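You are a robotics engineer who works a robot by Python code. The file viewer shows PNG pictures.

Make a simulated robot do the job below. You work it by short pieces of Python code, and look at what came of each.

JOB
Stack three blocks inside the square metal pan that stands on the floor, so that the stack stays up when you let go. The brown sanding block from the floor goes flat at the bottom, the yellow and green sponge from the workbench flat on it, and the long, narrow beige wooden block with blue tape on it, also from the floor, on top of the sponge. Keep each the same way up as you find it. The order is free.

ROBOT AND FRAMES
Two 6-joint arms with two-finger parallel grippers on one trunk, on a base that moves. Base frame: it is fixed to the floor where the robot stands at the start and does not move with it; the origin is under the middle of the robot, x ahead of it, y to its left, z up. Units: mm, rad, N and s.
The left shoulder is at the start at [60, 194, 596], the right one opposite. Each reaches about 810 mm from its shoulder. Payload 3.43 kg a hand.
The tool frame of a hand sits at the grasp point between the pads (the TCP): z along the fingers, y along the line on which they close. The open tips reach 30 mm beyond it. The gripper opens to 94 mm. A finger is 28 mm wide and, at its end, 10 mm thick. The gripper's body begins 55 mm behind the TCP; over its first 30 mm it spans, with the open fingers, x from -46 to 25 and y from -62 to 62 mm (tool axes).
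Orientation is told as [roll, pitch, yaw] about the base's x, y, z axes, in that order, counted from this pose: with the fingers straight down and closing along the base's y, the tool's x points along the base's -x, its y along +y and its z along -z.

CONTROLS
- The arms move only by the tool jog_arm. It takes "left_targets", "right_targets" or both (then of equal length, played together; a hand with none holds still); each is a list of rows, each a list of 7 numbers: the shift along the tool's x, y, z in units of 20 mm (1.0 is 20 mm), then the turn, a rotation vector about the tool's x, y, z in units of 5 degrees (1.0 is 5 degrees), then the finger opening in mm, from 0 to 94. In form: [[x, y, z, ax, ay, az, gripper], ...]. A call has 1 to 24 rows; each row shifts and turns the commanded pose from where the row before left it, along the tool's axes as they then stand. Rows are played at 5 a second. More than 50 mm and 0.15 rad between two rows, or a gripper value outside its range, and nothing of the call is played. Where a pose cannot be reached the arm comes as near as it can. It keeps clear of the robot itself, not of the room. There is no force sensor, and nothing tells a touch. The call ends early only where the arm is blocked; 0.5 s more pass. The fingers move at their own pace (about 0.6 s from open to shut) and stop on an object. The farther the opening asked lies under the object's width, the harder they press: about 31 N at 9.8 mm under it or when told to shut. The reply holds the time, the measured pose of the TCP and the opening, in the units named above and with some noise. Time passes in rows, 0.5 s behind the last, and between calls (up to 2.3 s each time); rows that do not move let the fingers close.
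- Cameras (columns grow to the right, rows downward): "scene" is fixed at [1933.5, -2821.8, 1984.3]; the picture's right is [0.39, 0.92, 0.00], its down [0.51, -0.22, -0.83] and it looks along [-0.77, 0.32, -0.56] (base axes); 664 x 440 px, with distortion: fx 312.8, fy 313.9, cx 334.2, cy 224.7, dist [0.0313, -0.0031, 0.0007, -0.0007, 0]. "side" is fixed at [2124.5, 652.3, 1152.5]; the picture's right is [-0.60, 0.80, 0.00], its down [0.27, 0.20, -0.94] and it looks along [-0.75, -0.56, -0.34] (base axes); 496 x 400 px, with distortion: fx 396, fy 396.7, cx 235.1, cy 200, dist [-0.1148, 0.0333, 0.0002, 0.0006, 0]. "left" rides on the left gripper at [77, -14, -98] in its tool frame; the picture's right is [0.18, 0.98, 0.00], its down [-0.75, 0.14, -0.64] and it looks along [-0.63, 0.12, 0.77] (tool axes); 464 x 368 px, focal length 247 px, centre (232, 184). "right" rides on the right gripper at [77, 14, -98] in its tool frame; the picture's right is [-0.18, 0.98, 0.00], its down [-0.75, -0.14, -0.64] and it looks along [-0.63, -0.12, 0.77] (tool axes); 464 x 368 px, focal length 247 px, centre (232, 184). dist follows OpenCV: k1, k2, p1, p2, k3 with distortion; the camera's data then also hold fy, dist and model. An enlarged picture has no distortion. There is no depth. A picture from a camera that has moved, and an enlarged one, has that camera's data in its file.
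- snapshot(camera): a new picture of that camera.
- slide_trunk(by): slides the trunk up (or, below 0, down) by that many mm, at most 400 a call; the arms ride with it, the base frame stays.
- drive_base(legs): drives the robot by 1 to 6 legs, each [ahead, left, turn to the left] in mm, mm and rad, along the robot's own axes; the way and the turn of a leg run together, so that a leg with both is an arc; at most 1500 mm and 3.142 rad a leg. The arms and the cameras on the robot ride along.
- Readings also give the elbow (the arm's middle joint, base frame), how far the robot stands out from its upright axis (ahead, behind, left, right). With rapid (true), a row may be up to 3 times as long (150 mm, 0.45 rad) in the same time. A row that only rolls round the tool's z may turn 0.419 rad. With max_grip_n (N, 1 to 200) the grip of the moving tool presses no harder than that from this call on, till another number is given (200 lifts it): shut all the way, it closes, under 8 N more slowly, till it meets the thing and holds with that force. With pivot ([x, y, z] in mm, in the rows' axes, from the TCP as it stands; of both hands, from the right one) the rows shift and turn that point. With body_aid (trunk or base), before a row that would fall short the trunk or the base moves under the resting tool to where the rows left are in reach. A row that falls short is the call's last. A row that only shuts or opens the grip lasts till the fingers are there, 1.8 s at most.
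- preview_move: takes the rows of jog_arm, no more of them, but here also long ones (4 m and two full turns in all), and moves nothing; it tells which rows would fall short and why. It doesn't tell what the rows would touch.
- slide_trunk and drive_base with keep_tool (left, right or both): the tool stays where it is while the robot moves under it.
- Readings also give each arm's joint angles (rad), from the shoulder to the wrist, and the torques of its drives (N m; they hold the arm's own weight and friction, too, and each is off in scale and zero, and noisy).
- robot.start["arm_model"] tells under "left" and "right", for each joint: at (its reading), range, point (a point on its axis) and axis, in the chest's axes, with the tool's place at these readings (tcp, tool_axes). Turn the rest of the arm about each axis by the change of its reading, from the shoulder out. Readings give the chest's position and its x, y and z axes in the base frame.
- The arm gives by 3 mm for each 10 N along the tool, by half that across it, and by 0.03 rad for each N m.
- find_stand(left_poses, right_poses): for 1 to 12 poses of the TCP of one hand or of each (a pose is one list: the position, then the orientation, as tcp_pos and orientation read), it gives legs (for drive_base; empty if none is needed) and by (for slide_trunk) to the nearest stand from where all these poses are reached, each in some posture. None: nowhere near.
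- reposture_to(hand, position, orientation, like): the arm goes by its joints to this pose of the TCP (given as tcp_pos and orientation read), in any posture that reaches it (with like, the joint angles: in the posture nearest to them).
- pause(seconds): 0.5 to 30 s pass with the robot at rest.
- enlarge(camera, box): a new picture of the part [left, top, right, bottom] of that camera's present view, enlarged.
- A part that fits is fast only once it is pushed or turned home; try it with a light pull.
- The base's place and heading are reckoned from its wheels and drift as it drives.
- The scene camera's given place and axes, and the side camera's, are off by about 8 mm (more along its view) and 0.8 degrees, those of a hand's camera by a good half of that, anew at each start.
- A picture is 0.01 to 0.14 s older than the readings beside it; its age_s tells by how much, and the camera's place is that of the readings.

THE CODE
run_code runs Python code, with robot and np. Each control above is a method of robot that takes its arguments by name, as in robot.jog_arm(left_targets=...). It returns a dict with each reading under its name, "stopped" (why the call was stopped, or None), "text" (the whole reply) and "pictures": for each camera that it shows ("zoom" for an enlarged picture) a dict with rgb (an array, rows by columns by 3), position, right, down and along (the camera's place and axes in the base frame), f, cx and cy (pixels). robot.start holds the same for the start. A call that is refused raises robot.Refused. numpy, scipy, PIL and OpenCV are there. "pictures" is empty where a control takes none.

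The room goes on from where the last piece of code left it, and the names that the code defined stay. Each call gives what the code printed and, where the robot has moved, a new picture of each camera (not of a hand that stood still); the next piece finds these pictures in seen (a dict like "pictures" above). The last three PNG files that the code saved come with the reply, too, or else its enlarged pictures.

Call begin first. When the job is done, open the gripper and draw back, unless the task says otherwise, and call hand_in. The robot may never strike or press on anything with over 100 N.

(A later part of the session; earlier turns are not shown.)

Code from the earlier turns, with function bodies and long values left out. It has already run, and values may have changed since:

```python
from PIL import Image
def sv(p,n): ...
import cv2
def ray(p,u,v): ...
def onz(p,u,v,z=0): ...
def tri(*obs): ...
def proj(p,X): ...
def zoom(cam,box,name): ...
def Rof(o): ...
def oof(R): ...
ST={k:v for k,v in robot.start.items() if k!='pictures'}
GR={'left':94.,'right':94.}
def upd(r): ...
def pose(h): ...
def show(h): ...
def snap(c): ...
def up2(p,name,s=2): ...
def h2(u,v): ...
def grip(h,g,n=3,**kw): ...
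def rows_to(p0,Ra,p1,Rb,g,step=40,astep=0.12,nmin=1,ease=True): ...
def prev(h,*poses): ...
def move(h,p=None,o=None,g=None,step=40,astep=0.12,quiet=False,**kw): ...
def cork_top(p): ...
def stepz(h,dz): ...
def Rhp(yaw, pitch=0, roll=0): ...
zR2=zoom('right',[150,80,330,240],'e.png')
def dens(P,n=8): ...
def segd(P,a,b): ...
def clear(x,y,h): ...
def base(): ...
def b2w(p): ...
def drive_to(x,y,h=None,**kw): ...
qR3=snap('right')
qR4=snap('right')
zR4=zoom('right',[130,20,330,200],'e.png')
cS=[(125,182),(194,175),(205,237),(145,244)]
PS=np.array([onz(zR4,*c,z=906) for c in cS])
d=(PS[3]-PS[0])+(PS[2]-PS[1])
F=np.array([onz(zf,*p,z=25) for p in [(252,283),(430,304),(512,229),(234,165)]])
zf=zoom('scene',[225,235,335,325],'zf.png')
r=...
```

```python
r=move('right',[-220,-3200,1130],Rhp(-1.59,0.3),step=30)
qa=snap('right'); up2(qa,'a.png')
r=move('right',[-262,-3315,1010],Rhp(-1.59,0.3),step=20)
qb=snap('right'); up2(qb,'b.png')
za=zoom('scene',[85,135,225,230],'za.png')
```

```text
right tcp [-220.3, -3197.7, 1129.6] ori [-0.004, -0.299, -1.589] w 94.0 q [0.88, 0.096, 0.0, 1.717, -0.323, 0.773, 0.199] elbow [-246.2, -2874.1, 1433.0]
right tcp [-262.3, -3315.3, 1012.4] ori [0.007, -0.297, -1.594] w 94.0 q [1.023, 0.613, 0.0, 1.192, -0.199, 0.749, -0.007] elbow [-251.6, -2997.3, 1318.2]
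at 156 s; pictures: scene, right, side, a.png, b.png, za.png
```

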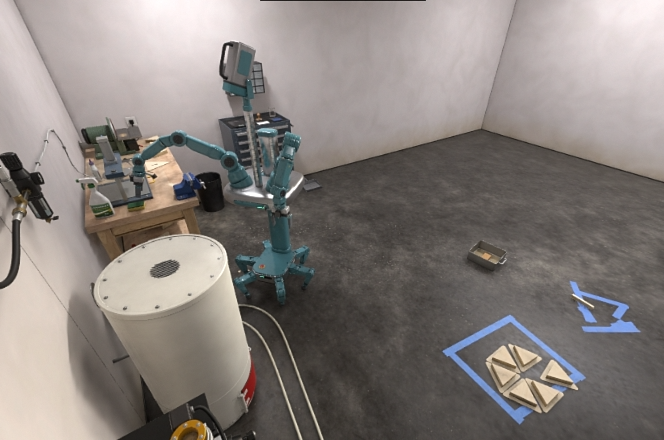

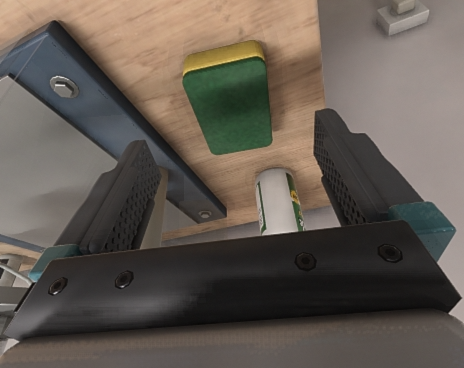

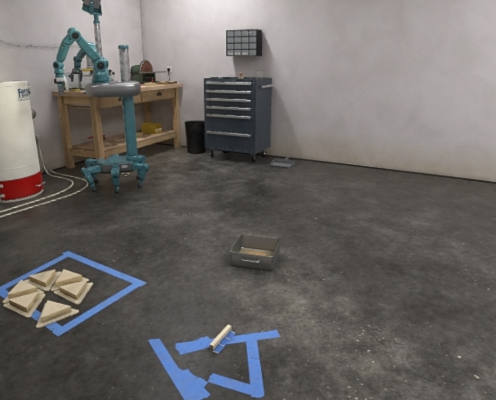

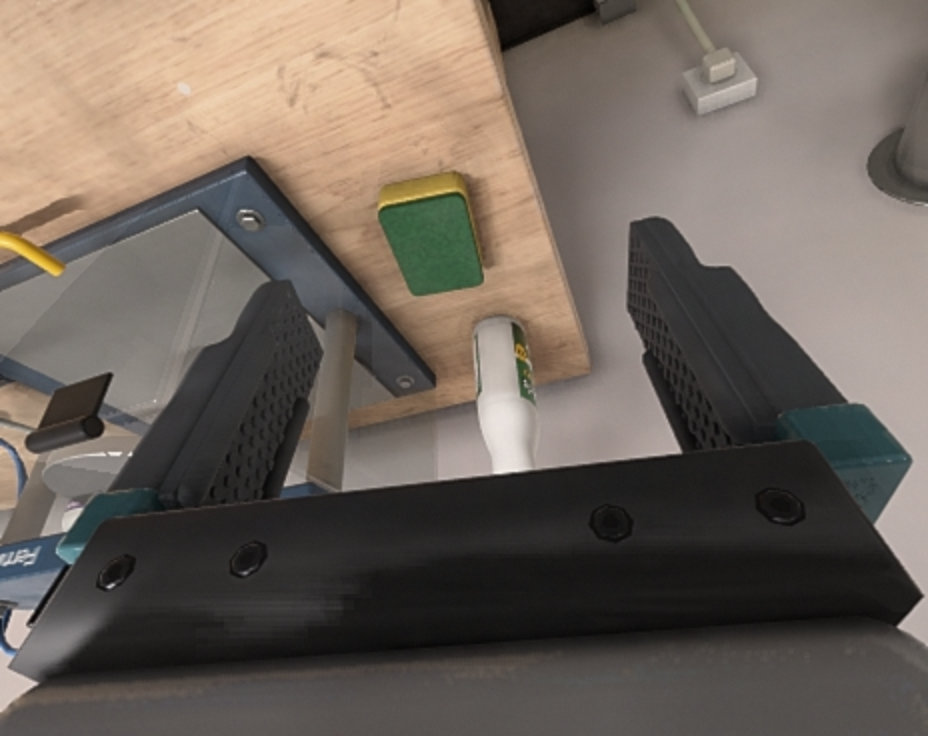

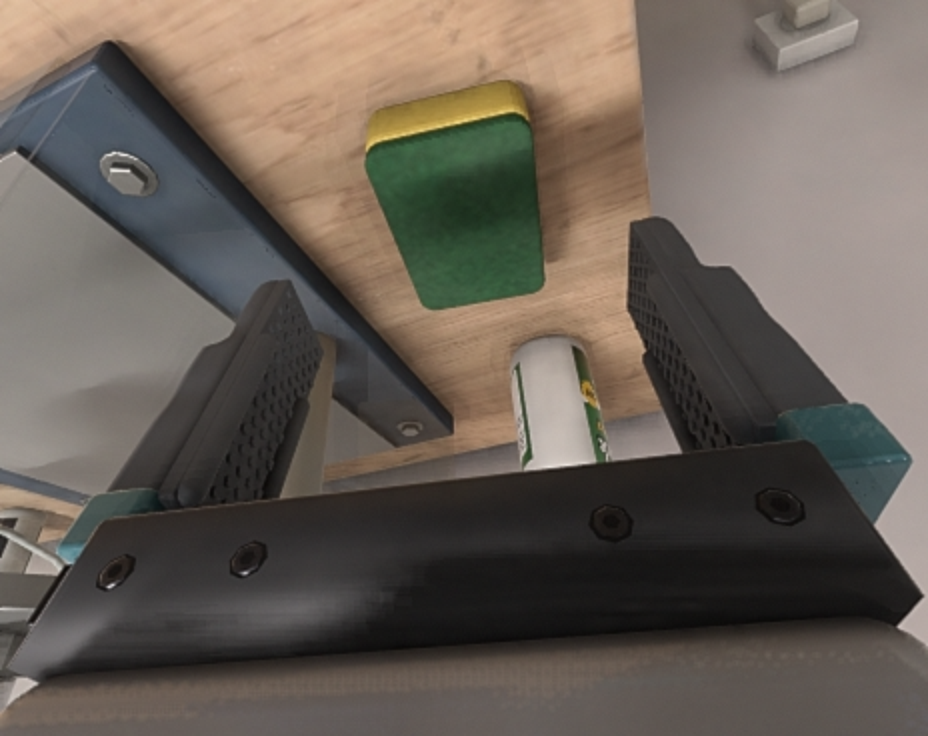

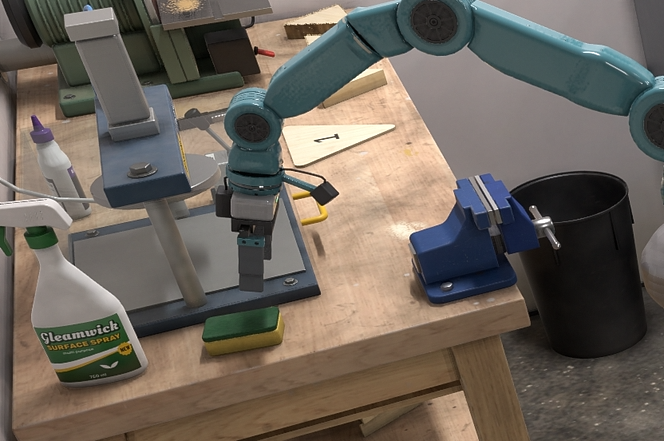

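```python
A=[(376,210),(466,192),(486,286),(414,297)]; B=[(361,151),(531,112),(546,292),(425,312)]
for a,b in zip(A,B): print(tri((qa,*h2(*a)),(qb,*h2(*b))))
print('bottom near mid',tri((qa,*h2(422,177)),(qb,*h2(444,95))))
print('bolt',tri((qa,*h2(249,219)),(qb,*h2(127,177))),tri((qa,*h2(405,381)),(qb,*h2(409,430))))
print('base corner bottom',tri((qa,*h2(248,156)),(qb,*h2(109,40))))
print('bench knot',tri((qa,*h2(346,170)),(qb,*h2(283,88))))
# plane fit of bench top by features
ga=cv2.cvtColor(qa['rgb'],cv2.COLOR_RGB2GRAY); gb=cv2.cvtColor(qb['rgb'],cv2.COLOR_RGB2GRAY)
def ortho(p,x0,x1,y0,y1,z,s=1.0):
    xs=np.arange(x0,x1,1/s); ys=np.arange(y1,y0,-1/s); X,Y=np.meshgrid(xs,ys)
    D=np.stack([X,Y,np.full_like(X,z)],-1)-p['position']
    u=p['cx']+p['f']*(D@p['right'])/(D@p['along']); v=p['cy']+p['f']*(D@p['down'])/(D@p['along'])
    return cv2.remap(p['rgb'],u.astype(np.float32),v.astype(np.float32),cv2.INTER_CUBIC)
def hp(im):
    g=im.astype(np.float32).mean(2); return cv2.GaussianBlur(g,(0,0),1.2)-cv2.GaussianBlur(g,(0,0),6)
for z in range(858,890,3):
    a=hp(ortho(qa,-360,-205,-3305,-3260,z)); b=hp(ortho(qb,-360,-205,-3305,-3260,z))
    print(z,round(float(np.corrcoef(a.ravel(),b.ravel())[0,1]),2),end='; ')
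Image.fromarray(np.hstack([ortho(qa,-400,-180,-3520,-3260,904,2),ortho(qb,-400,-180,-3520,-3260,904,2)])).save('o.png')
```

```text
(array([ -296.418, -3313.831,   913.763]), [0.1, 0.1])
(array([ -232.626, -3317.964,   907.642]), [0.8, 0.8])
(array([ -233.784, -3416.17 ,   908.358]), [0.4, 0.4])
(array([ -303.435, -3431.99 ,   892.682]), [0.4, 0.4])
bottom near mid (array([ -264.447, -3318.607,   880.079]), [0.4, 0.4])
bolt (array([ -395.134, -3310.495,   899.659]), [0.6, 0.6]) (array([ -345.752, -3541.408,   911.648]), [0.5, 0.5])
base corner bottom (array([ -374.43 , -3271.195,   884.987]), [0.6, 0.6])
bench knot (array([ -316.483, -3294.743,   891.983]), [4.3, 4.3])
858 -0.09; 861 -0.08; 864 -0.06; 867 -0.03; 870 -0.03; 873 -0.02; 876 -0.01; 879 0.01; 882 0.04; 885 0.07; 888 0.1;
at 156 s; pictures: o.png
```

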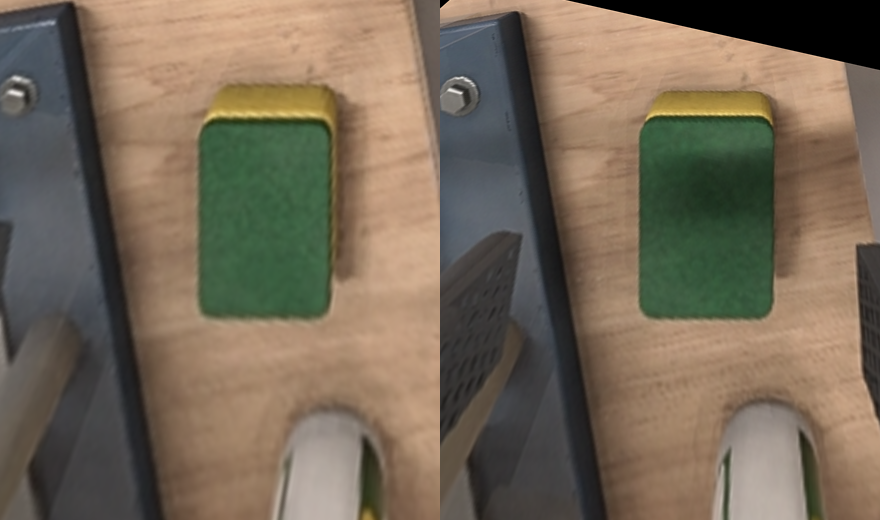

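```python
r=move('right',[-185,-3315,1012],Rhp(-1.59,0.3),step=20)
qc=snap('right'); up2(qc,'a.png')
for name,box,zs in [('bench',(-345,-305,-3400,-3295),range(864,892,2)),('bench2',(-300,-215,-3475,-3440),range(864,892,2)),('top',(-310,-225,-3432,-3350),range(896,920,2))]:
    out=[]
    for z in zs:
        a=hp(ortho(qc,*box,z)); b=hp(ortho(qb,*box,z))
        # allow small shift in y
        cc=max(np.corrcoef(a[4:-4].ravel(),np.roll(b,k,0)[4:-4].ravel())[0,1] for k in range(-3,4))
        out.append((z,round(float(cc),2)))
    print(name,out)
Image.fromarray(np.hstack([ortho(qc,-400,-180,-3520,-3260,906,2),ortho(qb,-400,-180,-3520,-3260,906,2)])).save('o.png')
```

```text
right tcp [-183.2, -3314.1, 1010.0] ori [-0.006, -0.302, -1.592] w 94.0 q [0.862, 0.618, 0.0, 1.248, -0.358, 0.728, 0.251] elbow [-218.4, -2996.6, 1322.9]
bench [(864, 0.17), (866, 0.16), (868, 0.16), (870, 0.17), (872, 0.18), (874, 0.2), (876, 0.21), (878, 0.22), (880, 0.25), (882, 0.31), (884, 0.42), (886, 0.53), (888, 0.58), (890, 0.59)]
bench2 [(864, 0.39), (866, 0.48), (868, 0.52), (870, 0.56), (872, 0.61), (874, 0.65), (876, 0.7), (878, 0.75), (880, 0.8), (882, 0.85), (884, 0.85), (886, 0.73), (888, 0.9), (890, 0.85)]
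top [(896, 0.01), (898, 0.16), (900, 0.31), (902, 0.43), (904, 0.5), (906, 0.58), (908, 0.65), (910, 0.68), (912, 0.67), (914, 0.61), (916, 0.53), (918, 0.46)]
at 158 s; pictures: scene, right, side, a.png, o.png
```

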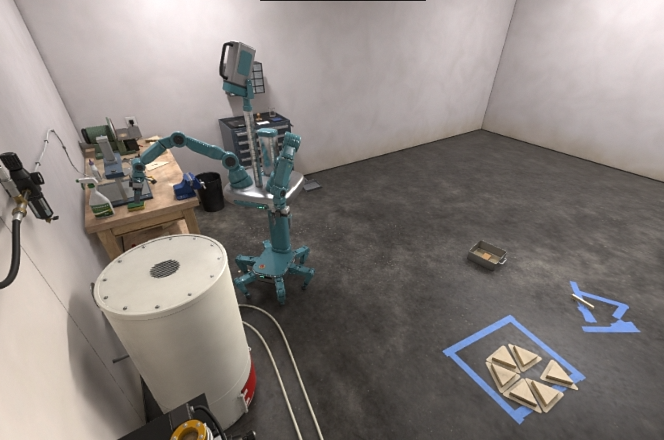

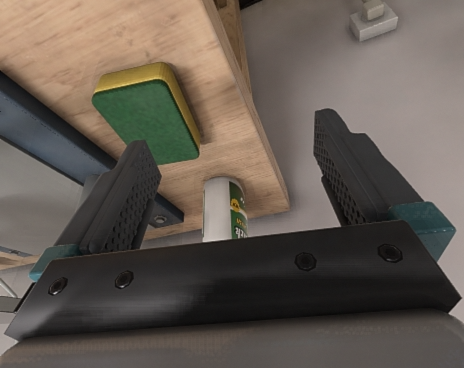

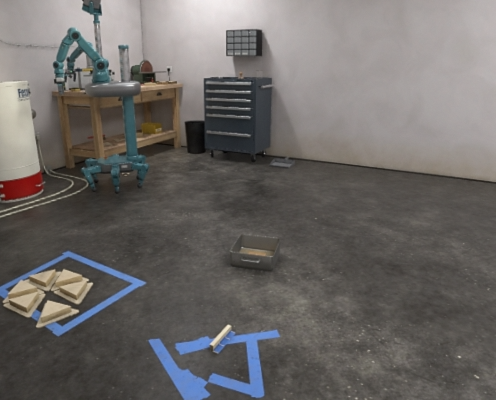

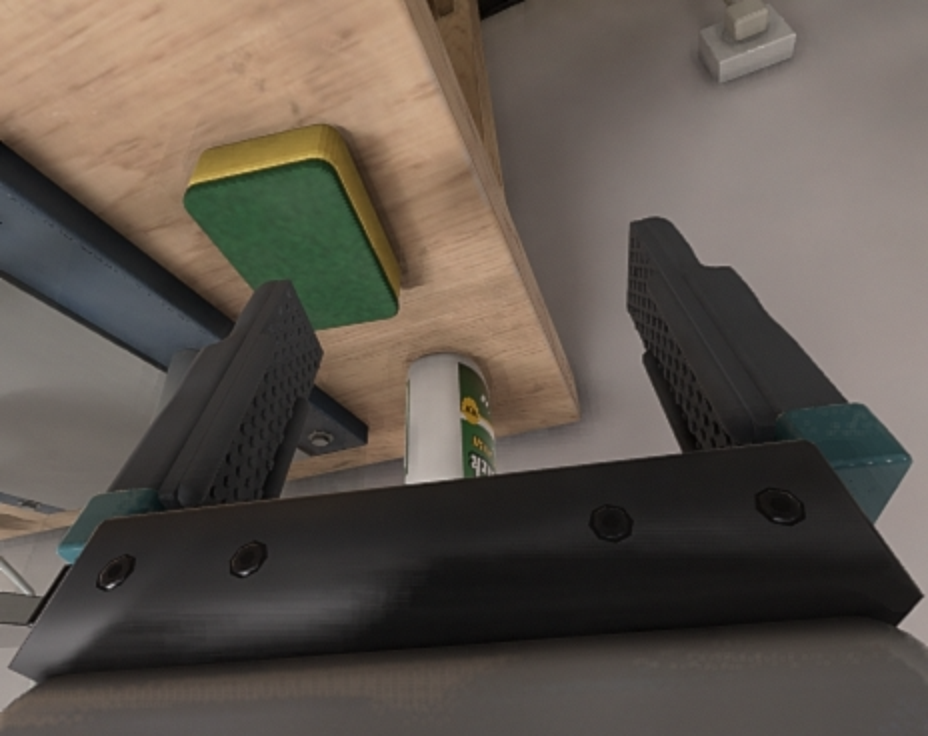

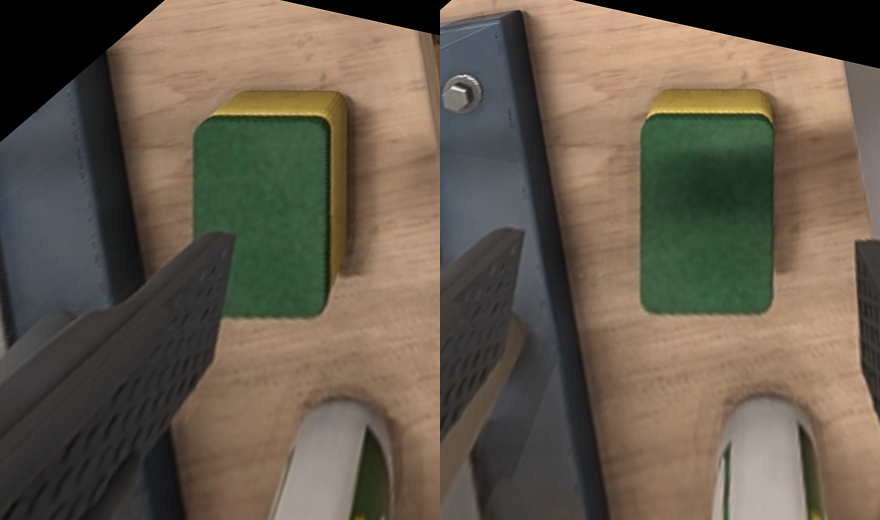

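```python
r=move('right',[-265,-3335,990],Rhp(-1.575,0.3),g=90,step=20)
r=move('right',[-265.5,-3358,950],Rhp(-1.575,0.3),step=12)
qd=snap('right'); up2(qd,'a.png'); print(ST['right_joint torques'])
r=move('right',[-265.5,-3361,927],Rhp(-1.575,0.3),step=8)
qe=snap('right'); up2(qe,'b.png'); print(ST['right_joint torques'])
za=zoom('scene',[112,178,162,218],'za.png')
```

```text
right tcp [-267.4, -3334.5, 989.7] ori [0.001, -0.303, -1.575] w 90.2 q [1.037, 0.716, 0.0, 1.058, -0.18, 0.768, -0.054] elbow [-250.6, -3012.6, 1289.0]
right tcp [-266.1, -3358.8, 952.1] ori [0.003, -0.302, -1.575] w 90.2 q [1.037, 0.89, 0.0, 0.831, -0.169, 0.822, -0.07] elbow [-242.8, -3029.4, 1236.9]
[-2.78, -18.19, -0.2, -5.12, 0.04, -0.27, 0.02]
right tcp [-264.4, -3361.7, 924.8] ori [-0.006, -0.3, -1.571] w 90.2 q [1.04, 0.953, 0.0, 0.792, -0.182, 0.801, -0.063] elbow [-240.3, -3034.9, 1219.3]
[-2.7, -17.9, -0.24, -5.23, 0.03, -0.24, 0.02]
at 163 s; pictures: scene, right, side, a.png, b.png, za.png
```

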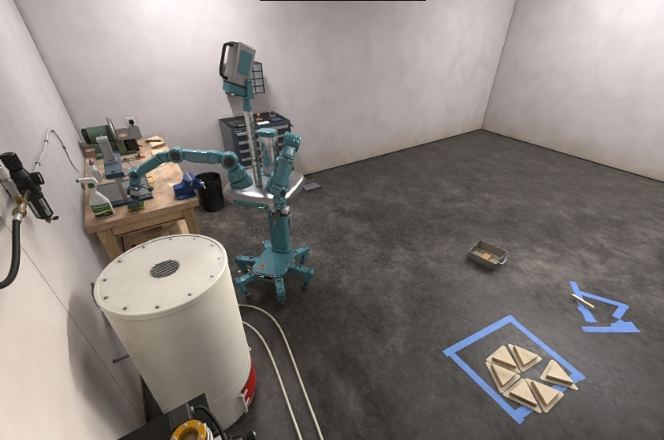

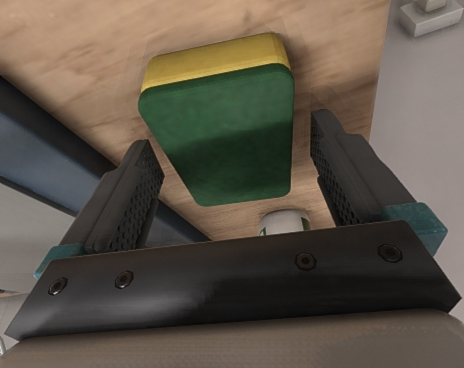

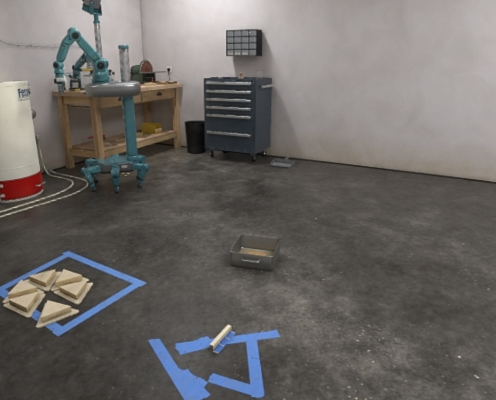

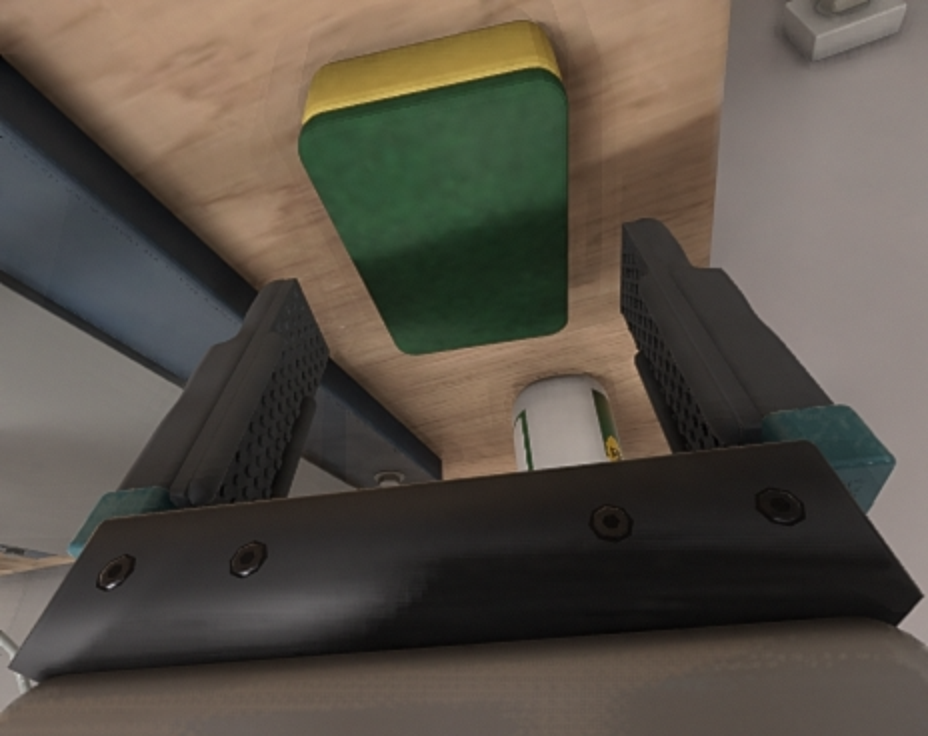

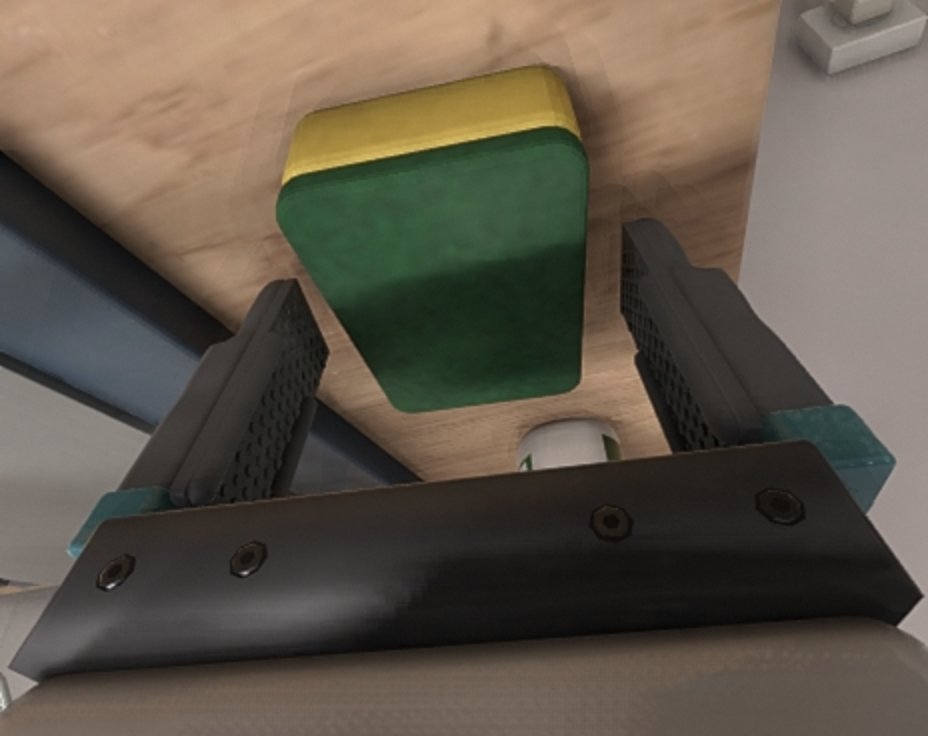

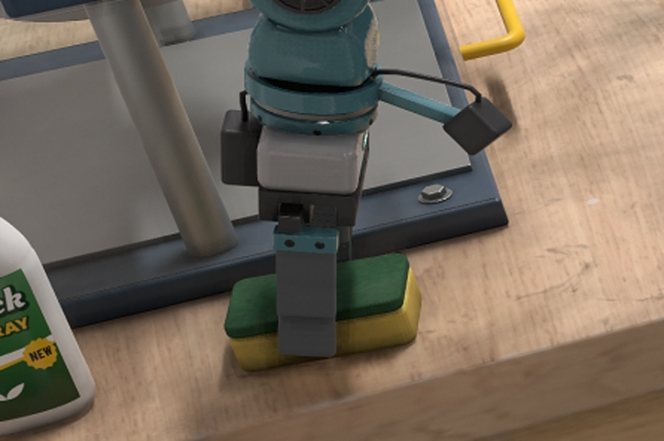

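```python
t0=-18.0
for dz in (-4,-3,-3,-3):
    stepz('right',dz)
    if ST['right_joint torques'][1]-t0>1.2: print('touch?'); break
qe=snap('right'); up2(qe,'b.png')
za=zoom('scene',[112,178,162,218],'za.png')
zb2=zoom('side',[55,62,115,102],'zb.png')
```

```text
-4 [-265.5, -3362.8, 920.7] [-0.006, -0.3, -1.569] 90.2 [-2.61, -18.02, -0.23, -5.36, 0.05, -0.22, -0.01]
-3 [-263.7, -3360.6, 917.8] [-0.006, -0.3, -1.569] 90.2 [-2.68, -18.01, -0.3, -5.42, 0.07, -0.22, -0.01]
-3 [-265.7, -3363.0, 913.8] [-0.006, -0.3, -1.569] 90.2 [-2.85, -18.15, -0.3, -5.2, 0.06, -0.18, -0.02]
-3 [-264.9, -3361.4, 912.5] [-0.004, -0.3, -1.571] 90.2 [-2.21, -17.47, -0.25, -4.83, 0.1, -0.05, -0.08]
at 166 s; pictures: scene, right, side, b.png, za.png, zb.png
```

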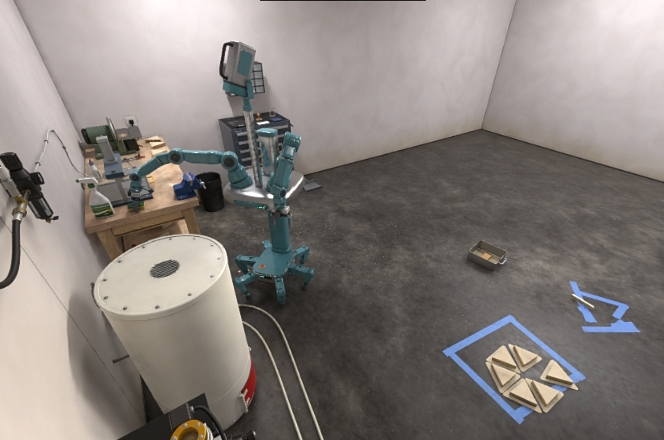

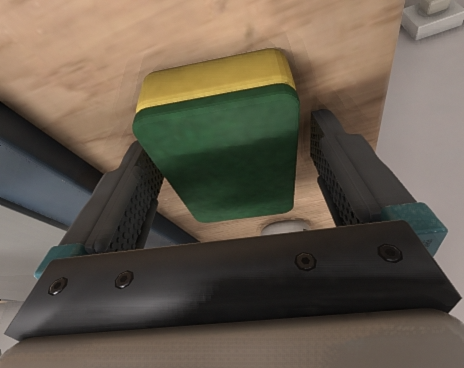

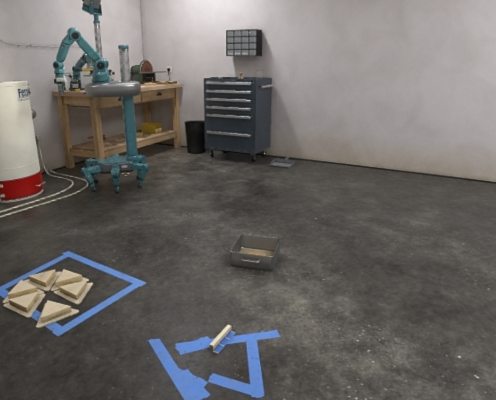

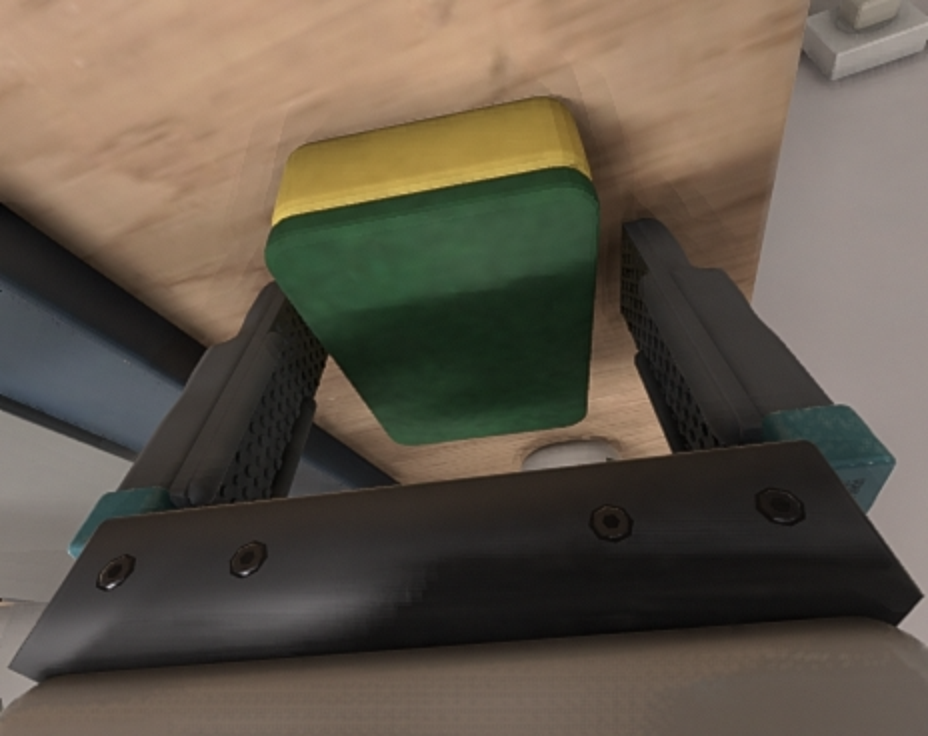

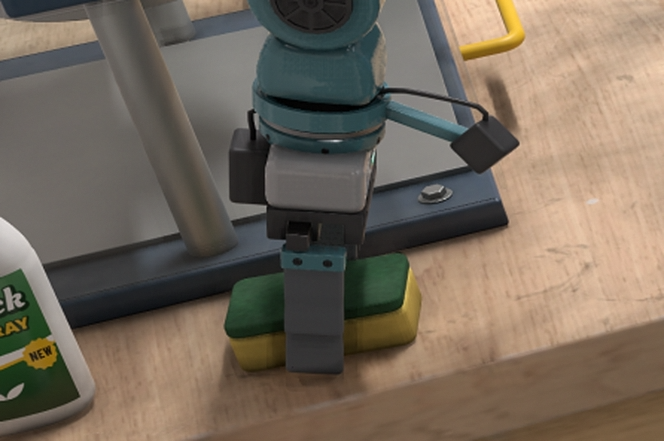

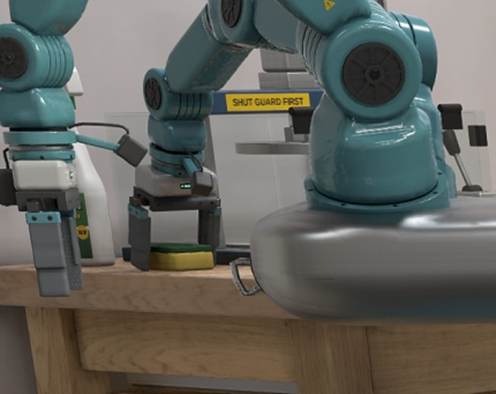

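```python
stepz('right',3)
r=grip('right',0,5)
GRASP_SP=pose('right'); W_SP=ST['right_gripper_width']
qf=snap('right'); up2(qf,'a.png')
p,R=pose('right')
r=move('right',p+[0,3,25],step=8)
upd(robot.pause(seconds=2)); show('right')
qg=snap('right'); up2(qg,'b.png')
za=zoom('scene',[112,178,162,218],'za.png')
```

```text
3 [-265.4, -3362.1, 915.6] [-0.004, -0.297, -1.574] 90.2 [-2.93, -17.61, -0.12, -5.63, 0.07, -0.09, -0.04]
right tcp [-265.7, -3362.2, 916.7] ori [-0.004, -0.296, -1.573] w 22.3 q [1.045, 0.979, 0.0, 0.768, -0.176, 0.803, -0.07] elbow [-241.8, -3037.7, 1211.3]
right tcp [-264.9, -3359.1, 940.8] ori [-0.004, -0.294, -1.573] w 21.9 q [1.037, 0.915, 0.0, 0.819, -0.18, 0.817, -0.063] elbow [-242.7, -3033.3, 1229.2]
right tcp [-264.9, -3358.9, 941.0] ori [-0.004, -0.296, -1.573] w 21.9 q [1.038, 0.915, 0.0, 0.819, -0.18, 0.817, -0.063] elbow [-244.4, -3033.4, 1229.4]
at 172 s; pictures: scene, right, side, a.png, b.png, za.png
```

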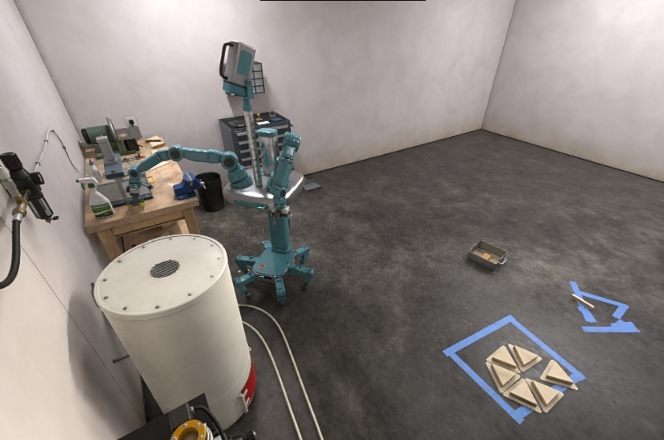

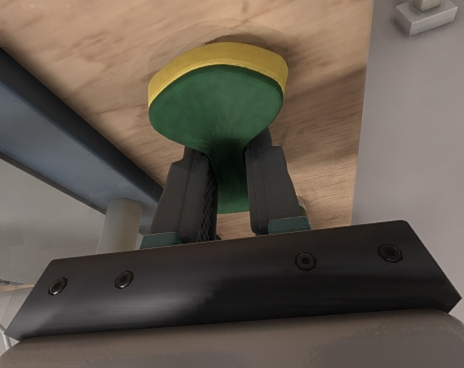

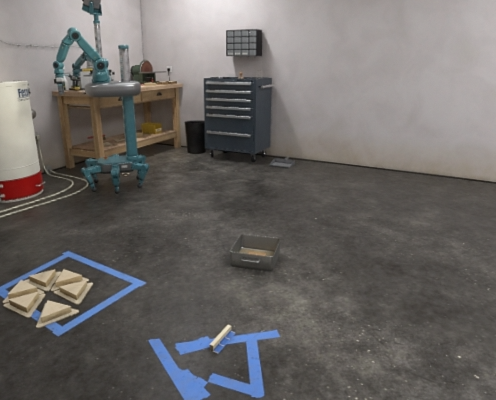

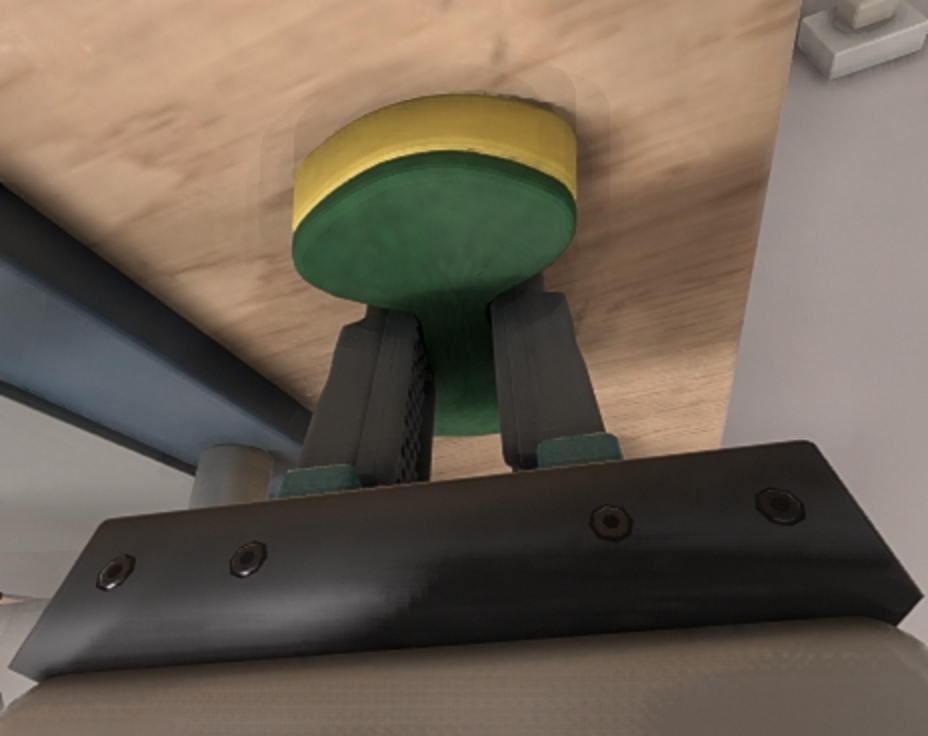

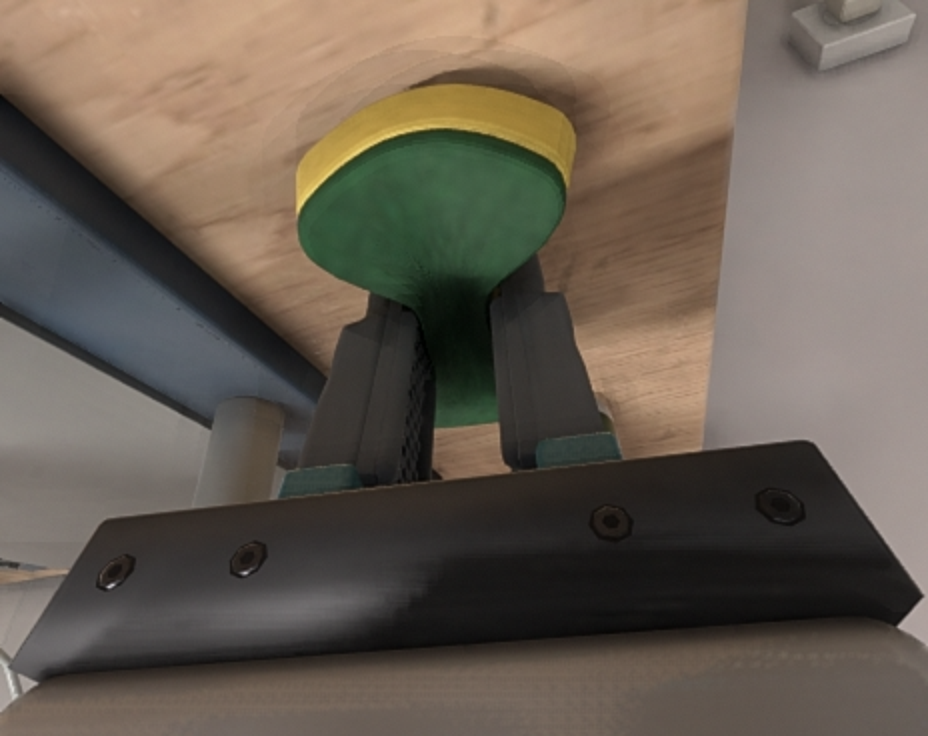

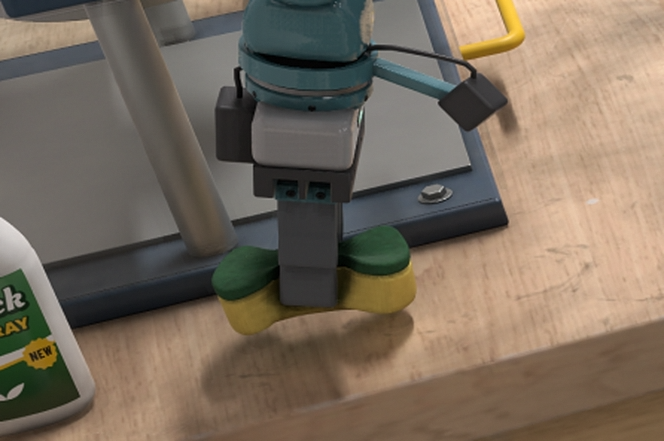

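```python
def green(p):
    a=p['rgb'].astype(int); m=(a[...,1]-a[...,0]>10)&(a[...,1]-a[...,2]>8)
    m[:,:125]=False; m[:,310:]=False; m[150:]=False
    col=np.where(m[:,222])[0]
    return int(m.sum()), np.argwhere(m).mean(0).round(1), col.min() if len(col) else None
print(green(qf),green(qg))
for i in range(3):
    upd(robot.pause(seconds=3)); q=snap('right'); print(green(q),ST['right_gripper_width'])
up2(q,'b.png')
zb2=zoom('side',[62,75,92,99],'zb.png')
```

```text
(8121, array([114.7, 217.1]), np.int64(77)) (8311, array([107., 216.]), np.int64(66))
(8308, array([107., 216.]), np.int64(66)) 21.9
(8302, array([106.9, 216. ]), np.int64(66)) 21.9
(8266, array([106.9, 215.9]), np.int64(66)) 21.9
at 182 s; pictures: scene, side, b.png, zb.png
```

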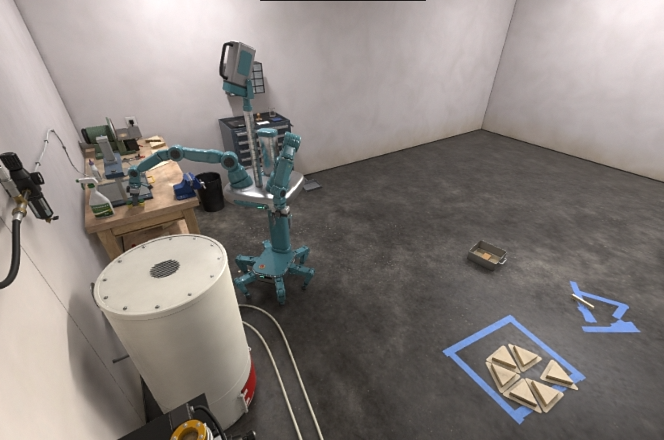

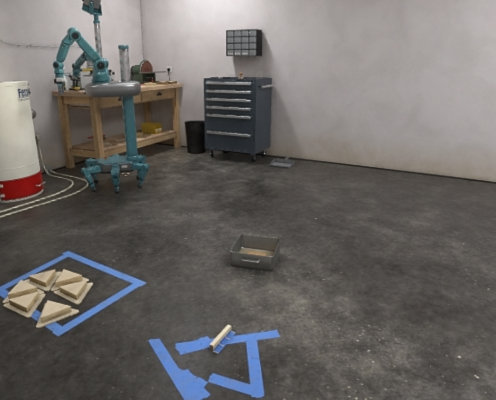

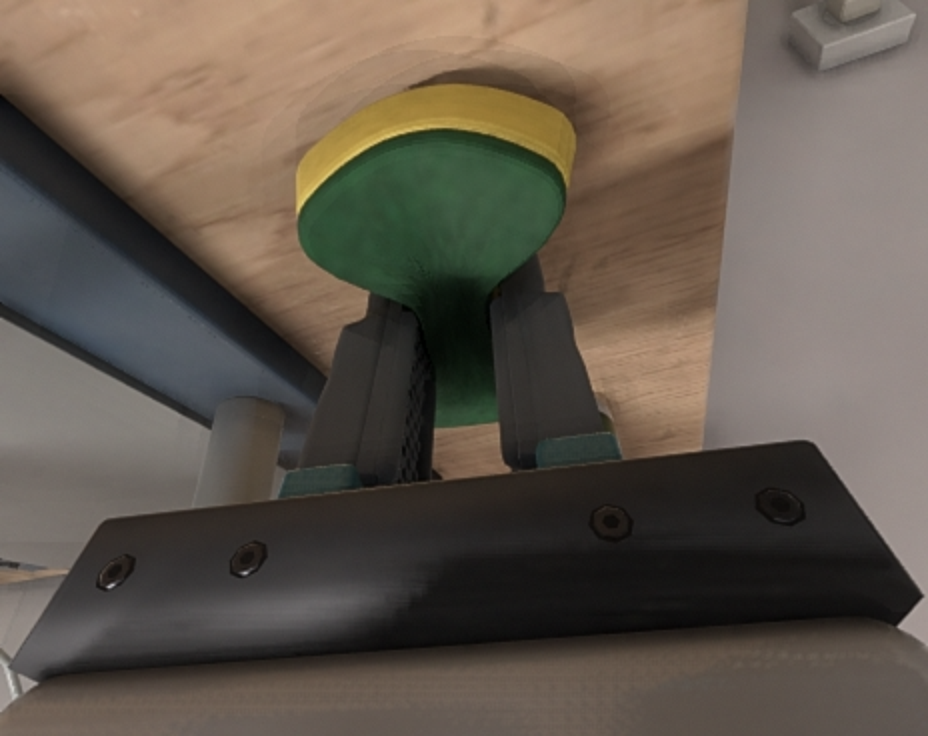

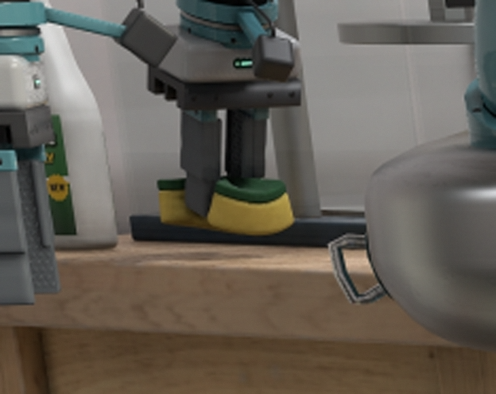

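```python
for g in (22,26,30,34):
    GR['right']=g; upd(robot.jog_arm(right_targets=[[0,0,0,0,0,0,g]]*2)); print(g,ST['right_gripper_width'])
for i in range(2):
    upd(robot.pause(seconds=2)); q=snap('right'); print(green(q),ST['right_gripper_width'])
up2(q,'b.png')
zb2=zoom('side',[62,75,92,99],'zb.png')
za=zoom('scene',[112,178,162,218],'za.png')
```

```text
22 21.9
26 30.5
30 33.9
34 37.7
(9280, array([111.7, 217.5]), np.int64(74)) 37.6
(9259, array([111.7, 217.5]), np.int64(74)) 37.6
at 188 s; pictures: scene, right, side, b.png, zb.png, za.png
```

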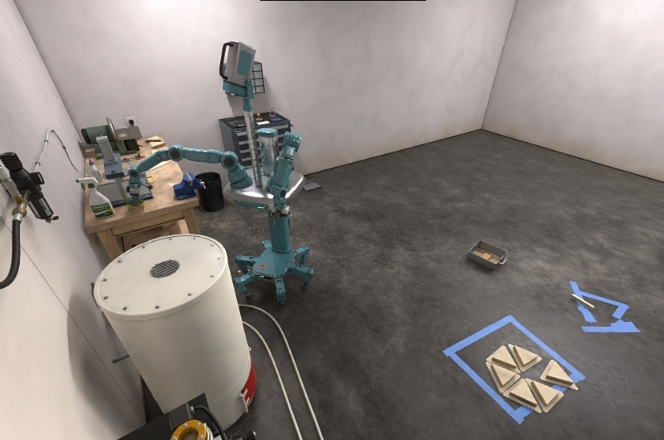

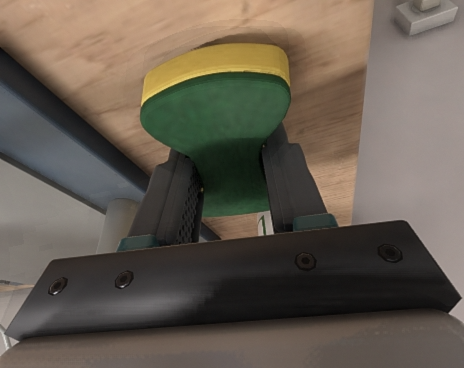

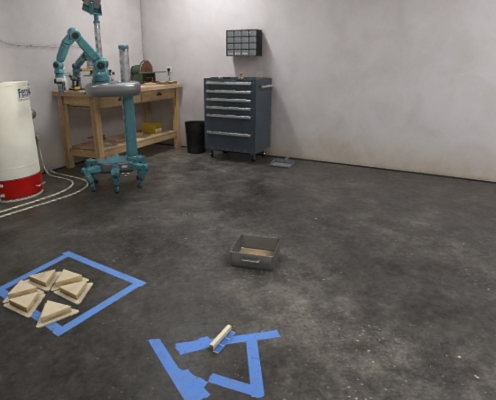

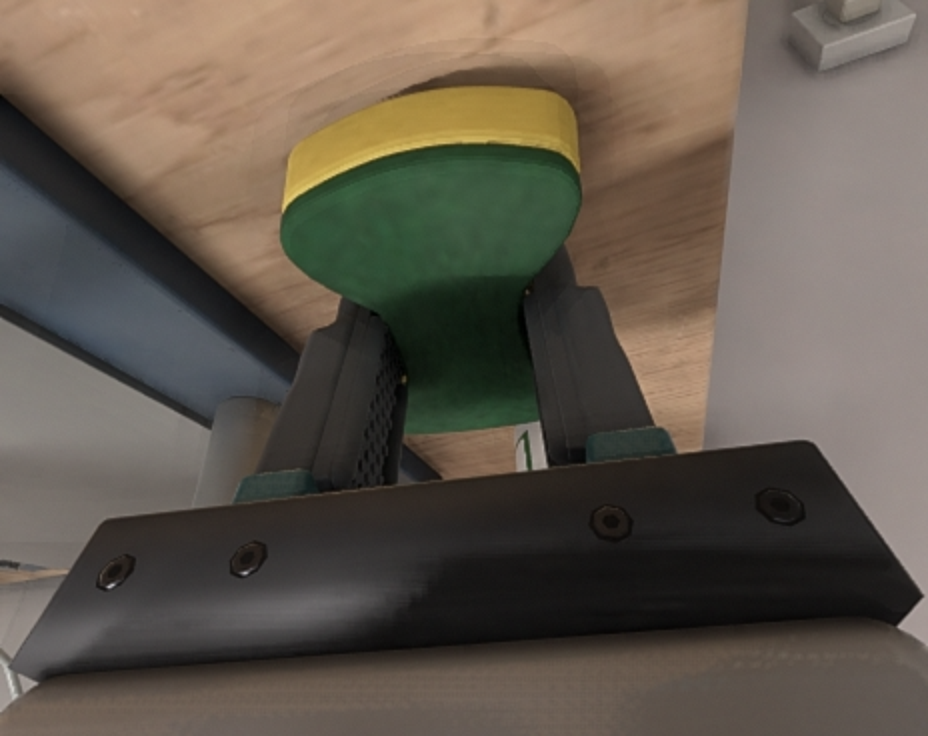

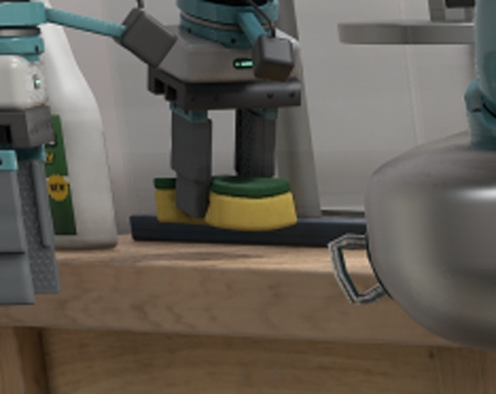

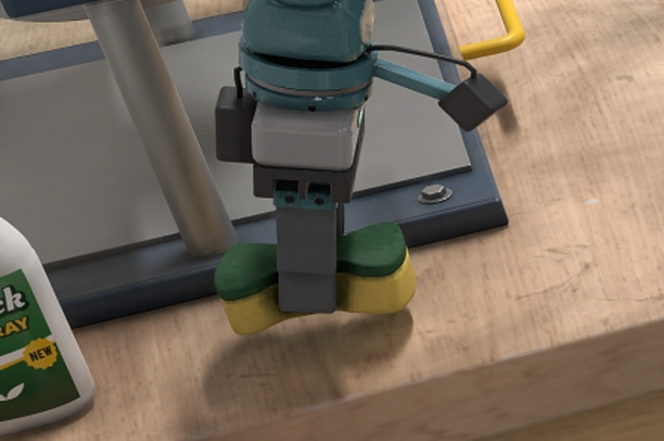

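```python
def ok_sp():
    q=snap('right'); g=green(q); print(g,ST['right_gripper_width']); return g[0]>7500 and ST['right_gripper_width']>36
r=move('right',[-255,-3325,1020],Rhp(-1.575,0.3),step=15)
if ok_sp(): r=move('right',[-190,-3220,1110],Rhp(-1.575,0.3),step=20)
if ok_sp(): r=move('right',[-100,-3060,1110],Rhp(-1.5,0.3),step=20)
if ok_sp():
    r=drive_to(-112,-2250)
    ok_sp()
zf=zoom('scene',[225,235,335,325],'zf.png')
za=zoom('scene',[70,130,210,240],'za.png')
```

```text
right tcp [-253.4, -3323.8, 1018.9] ori [0.005, -0.299, -1.576] w 37.6 q [1.002, 0.635, 0.0, 1.124, -0.201, 0.796, -0.014] elbow [-248.8, -2999.5, 1312.9]
(9333, array([111.9, 216.8]), np.int64(74)) 37.6
right tcp [-192.4, -3220.5, 1111.7] ori [-0.006, -0.299, -1.573] w 37.6 q [0.82, 0.197, 0.0, 1.648, -0.368, 0.763, 0.271] elbow [-236.9, -2904.8, 1417.0]
(9276, array([111.9, 217.2]), np.int64(74)) 37.6
right tcp [-100.5, -3061.0, 1109.7] ori [0.007, -0.298, -1.504] w 37.6 q [0.44, -0.12, 0.0, 2.257, -0.691, 0.67, 0.853] elbow [-253.6, -2810.9, 1456.4]
(9244, array([111.6, 217.6]), np.int64(74)) 37.6
base [-116.5, -2246.7, -0.654] stands [433.0, 310.0, 399.0, 447.0] dt 4.3
(9254, array([111.7, 218.4]), np.int64(74)) 37.6
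at 200 s; pictures: scene, right, left, side, zf.png, za.png
```

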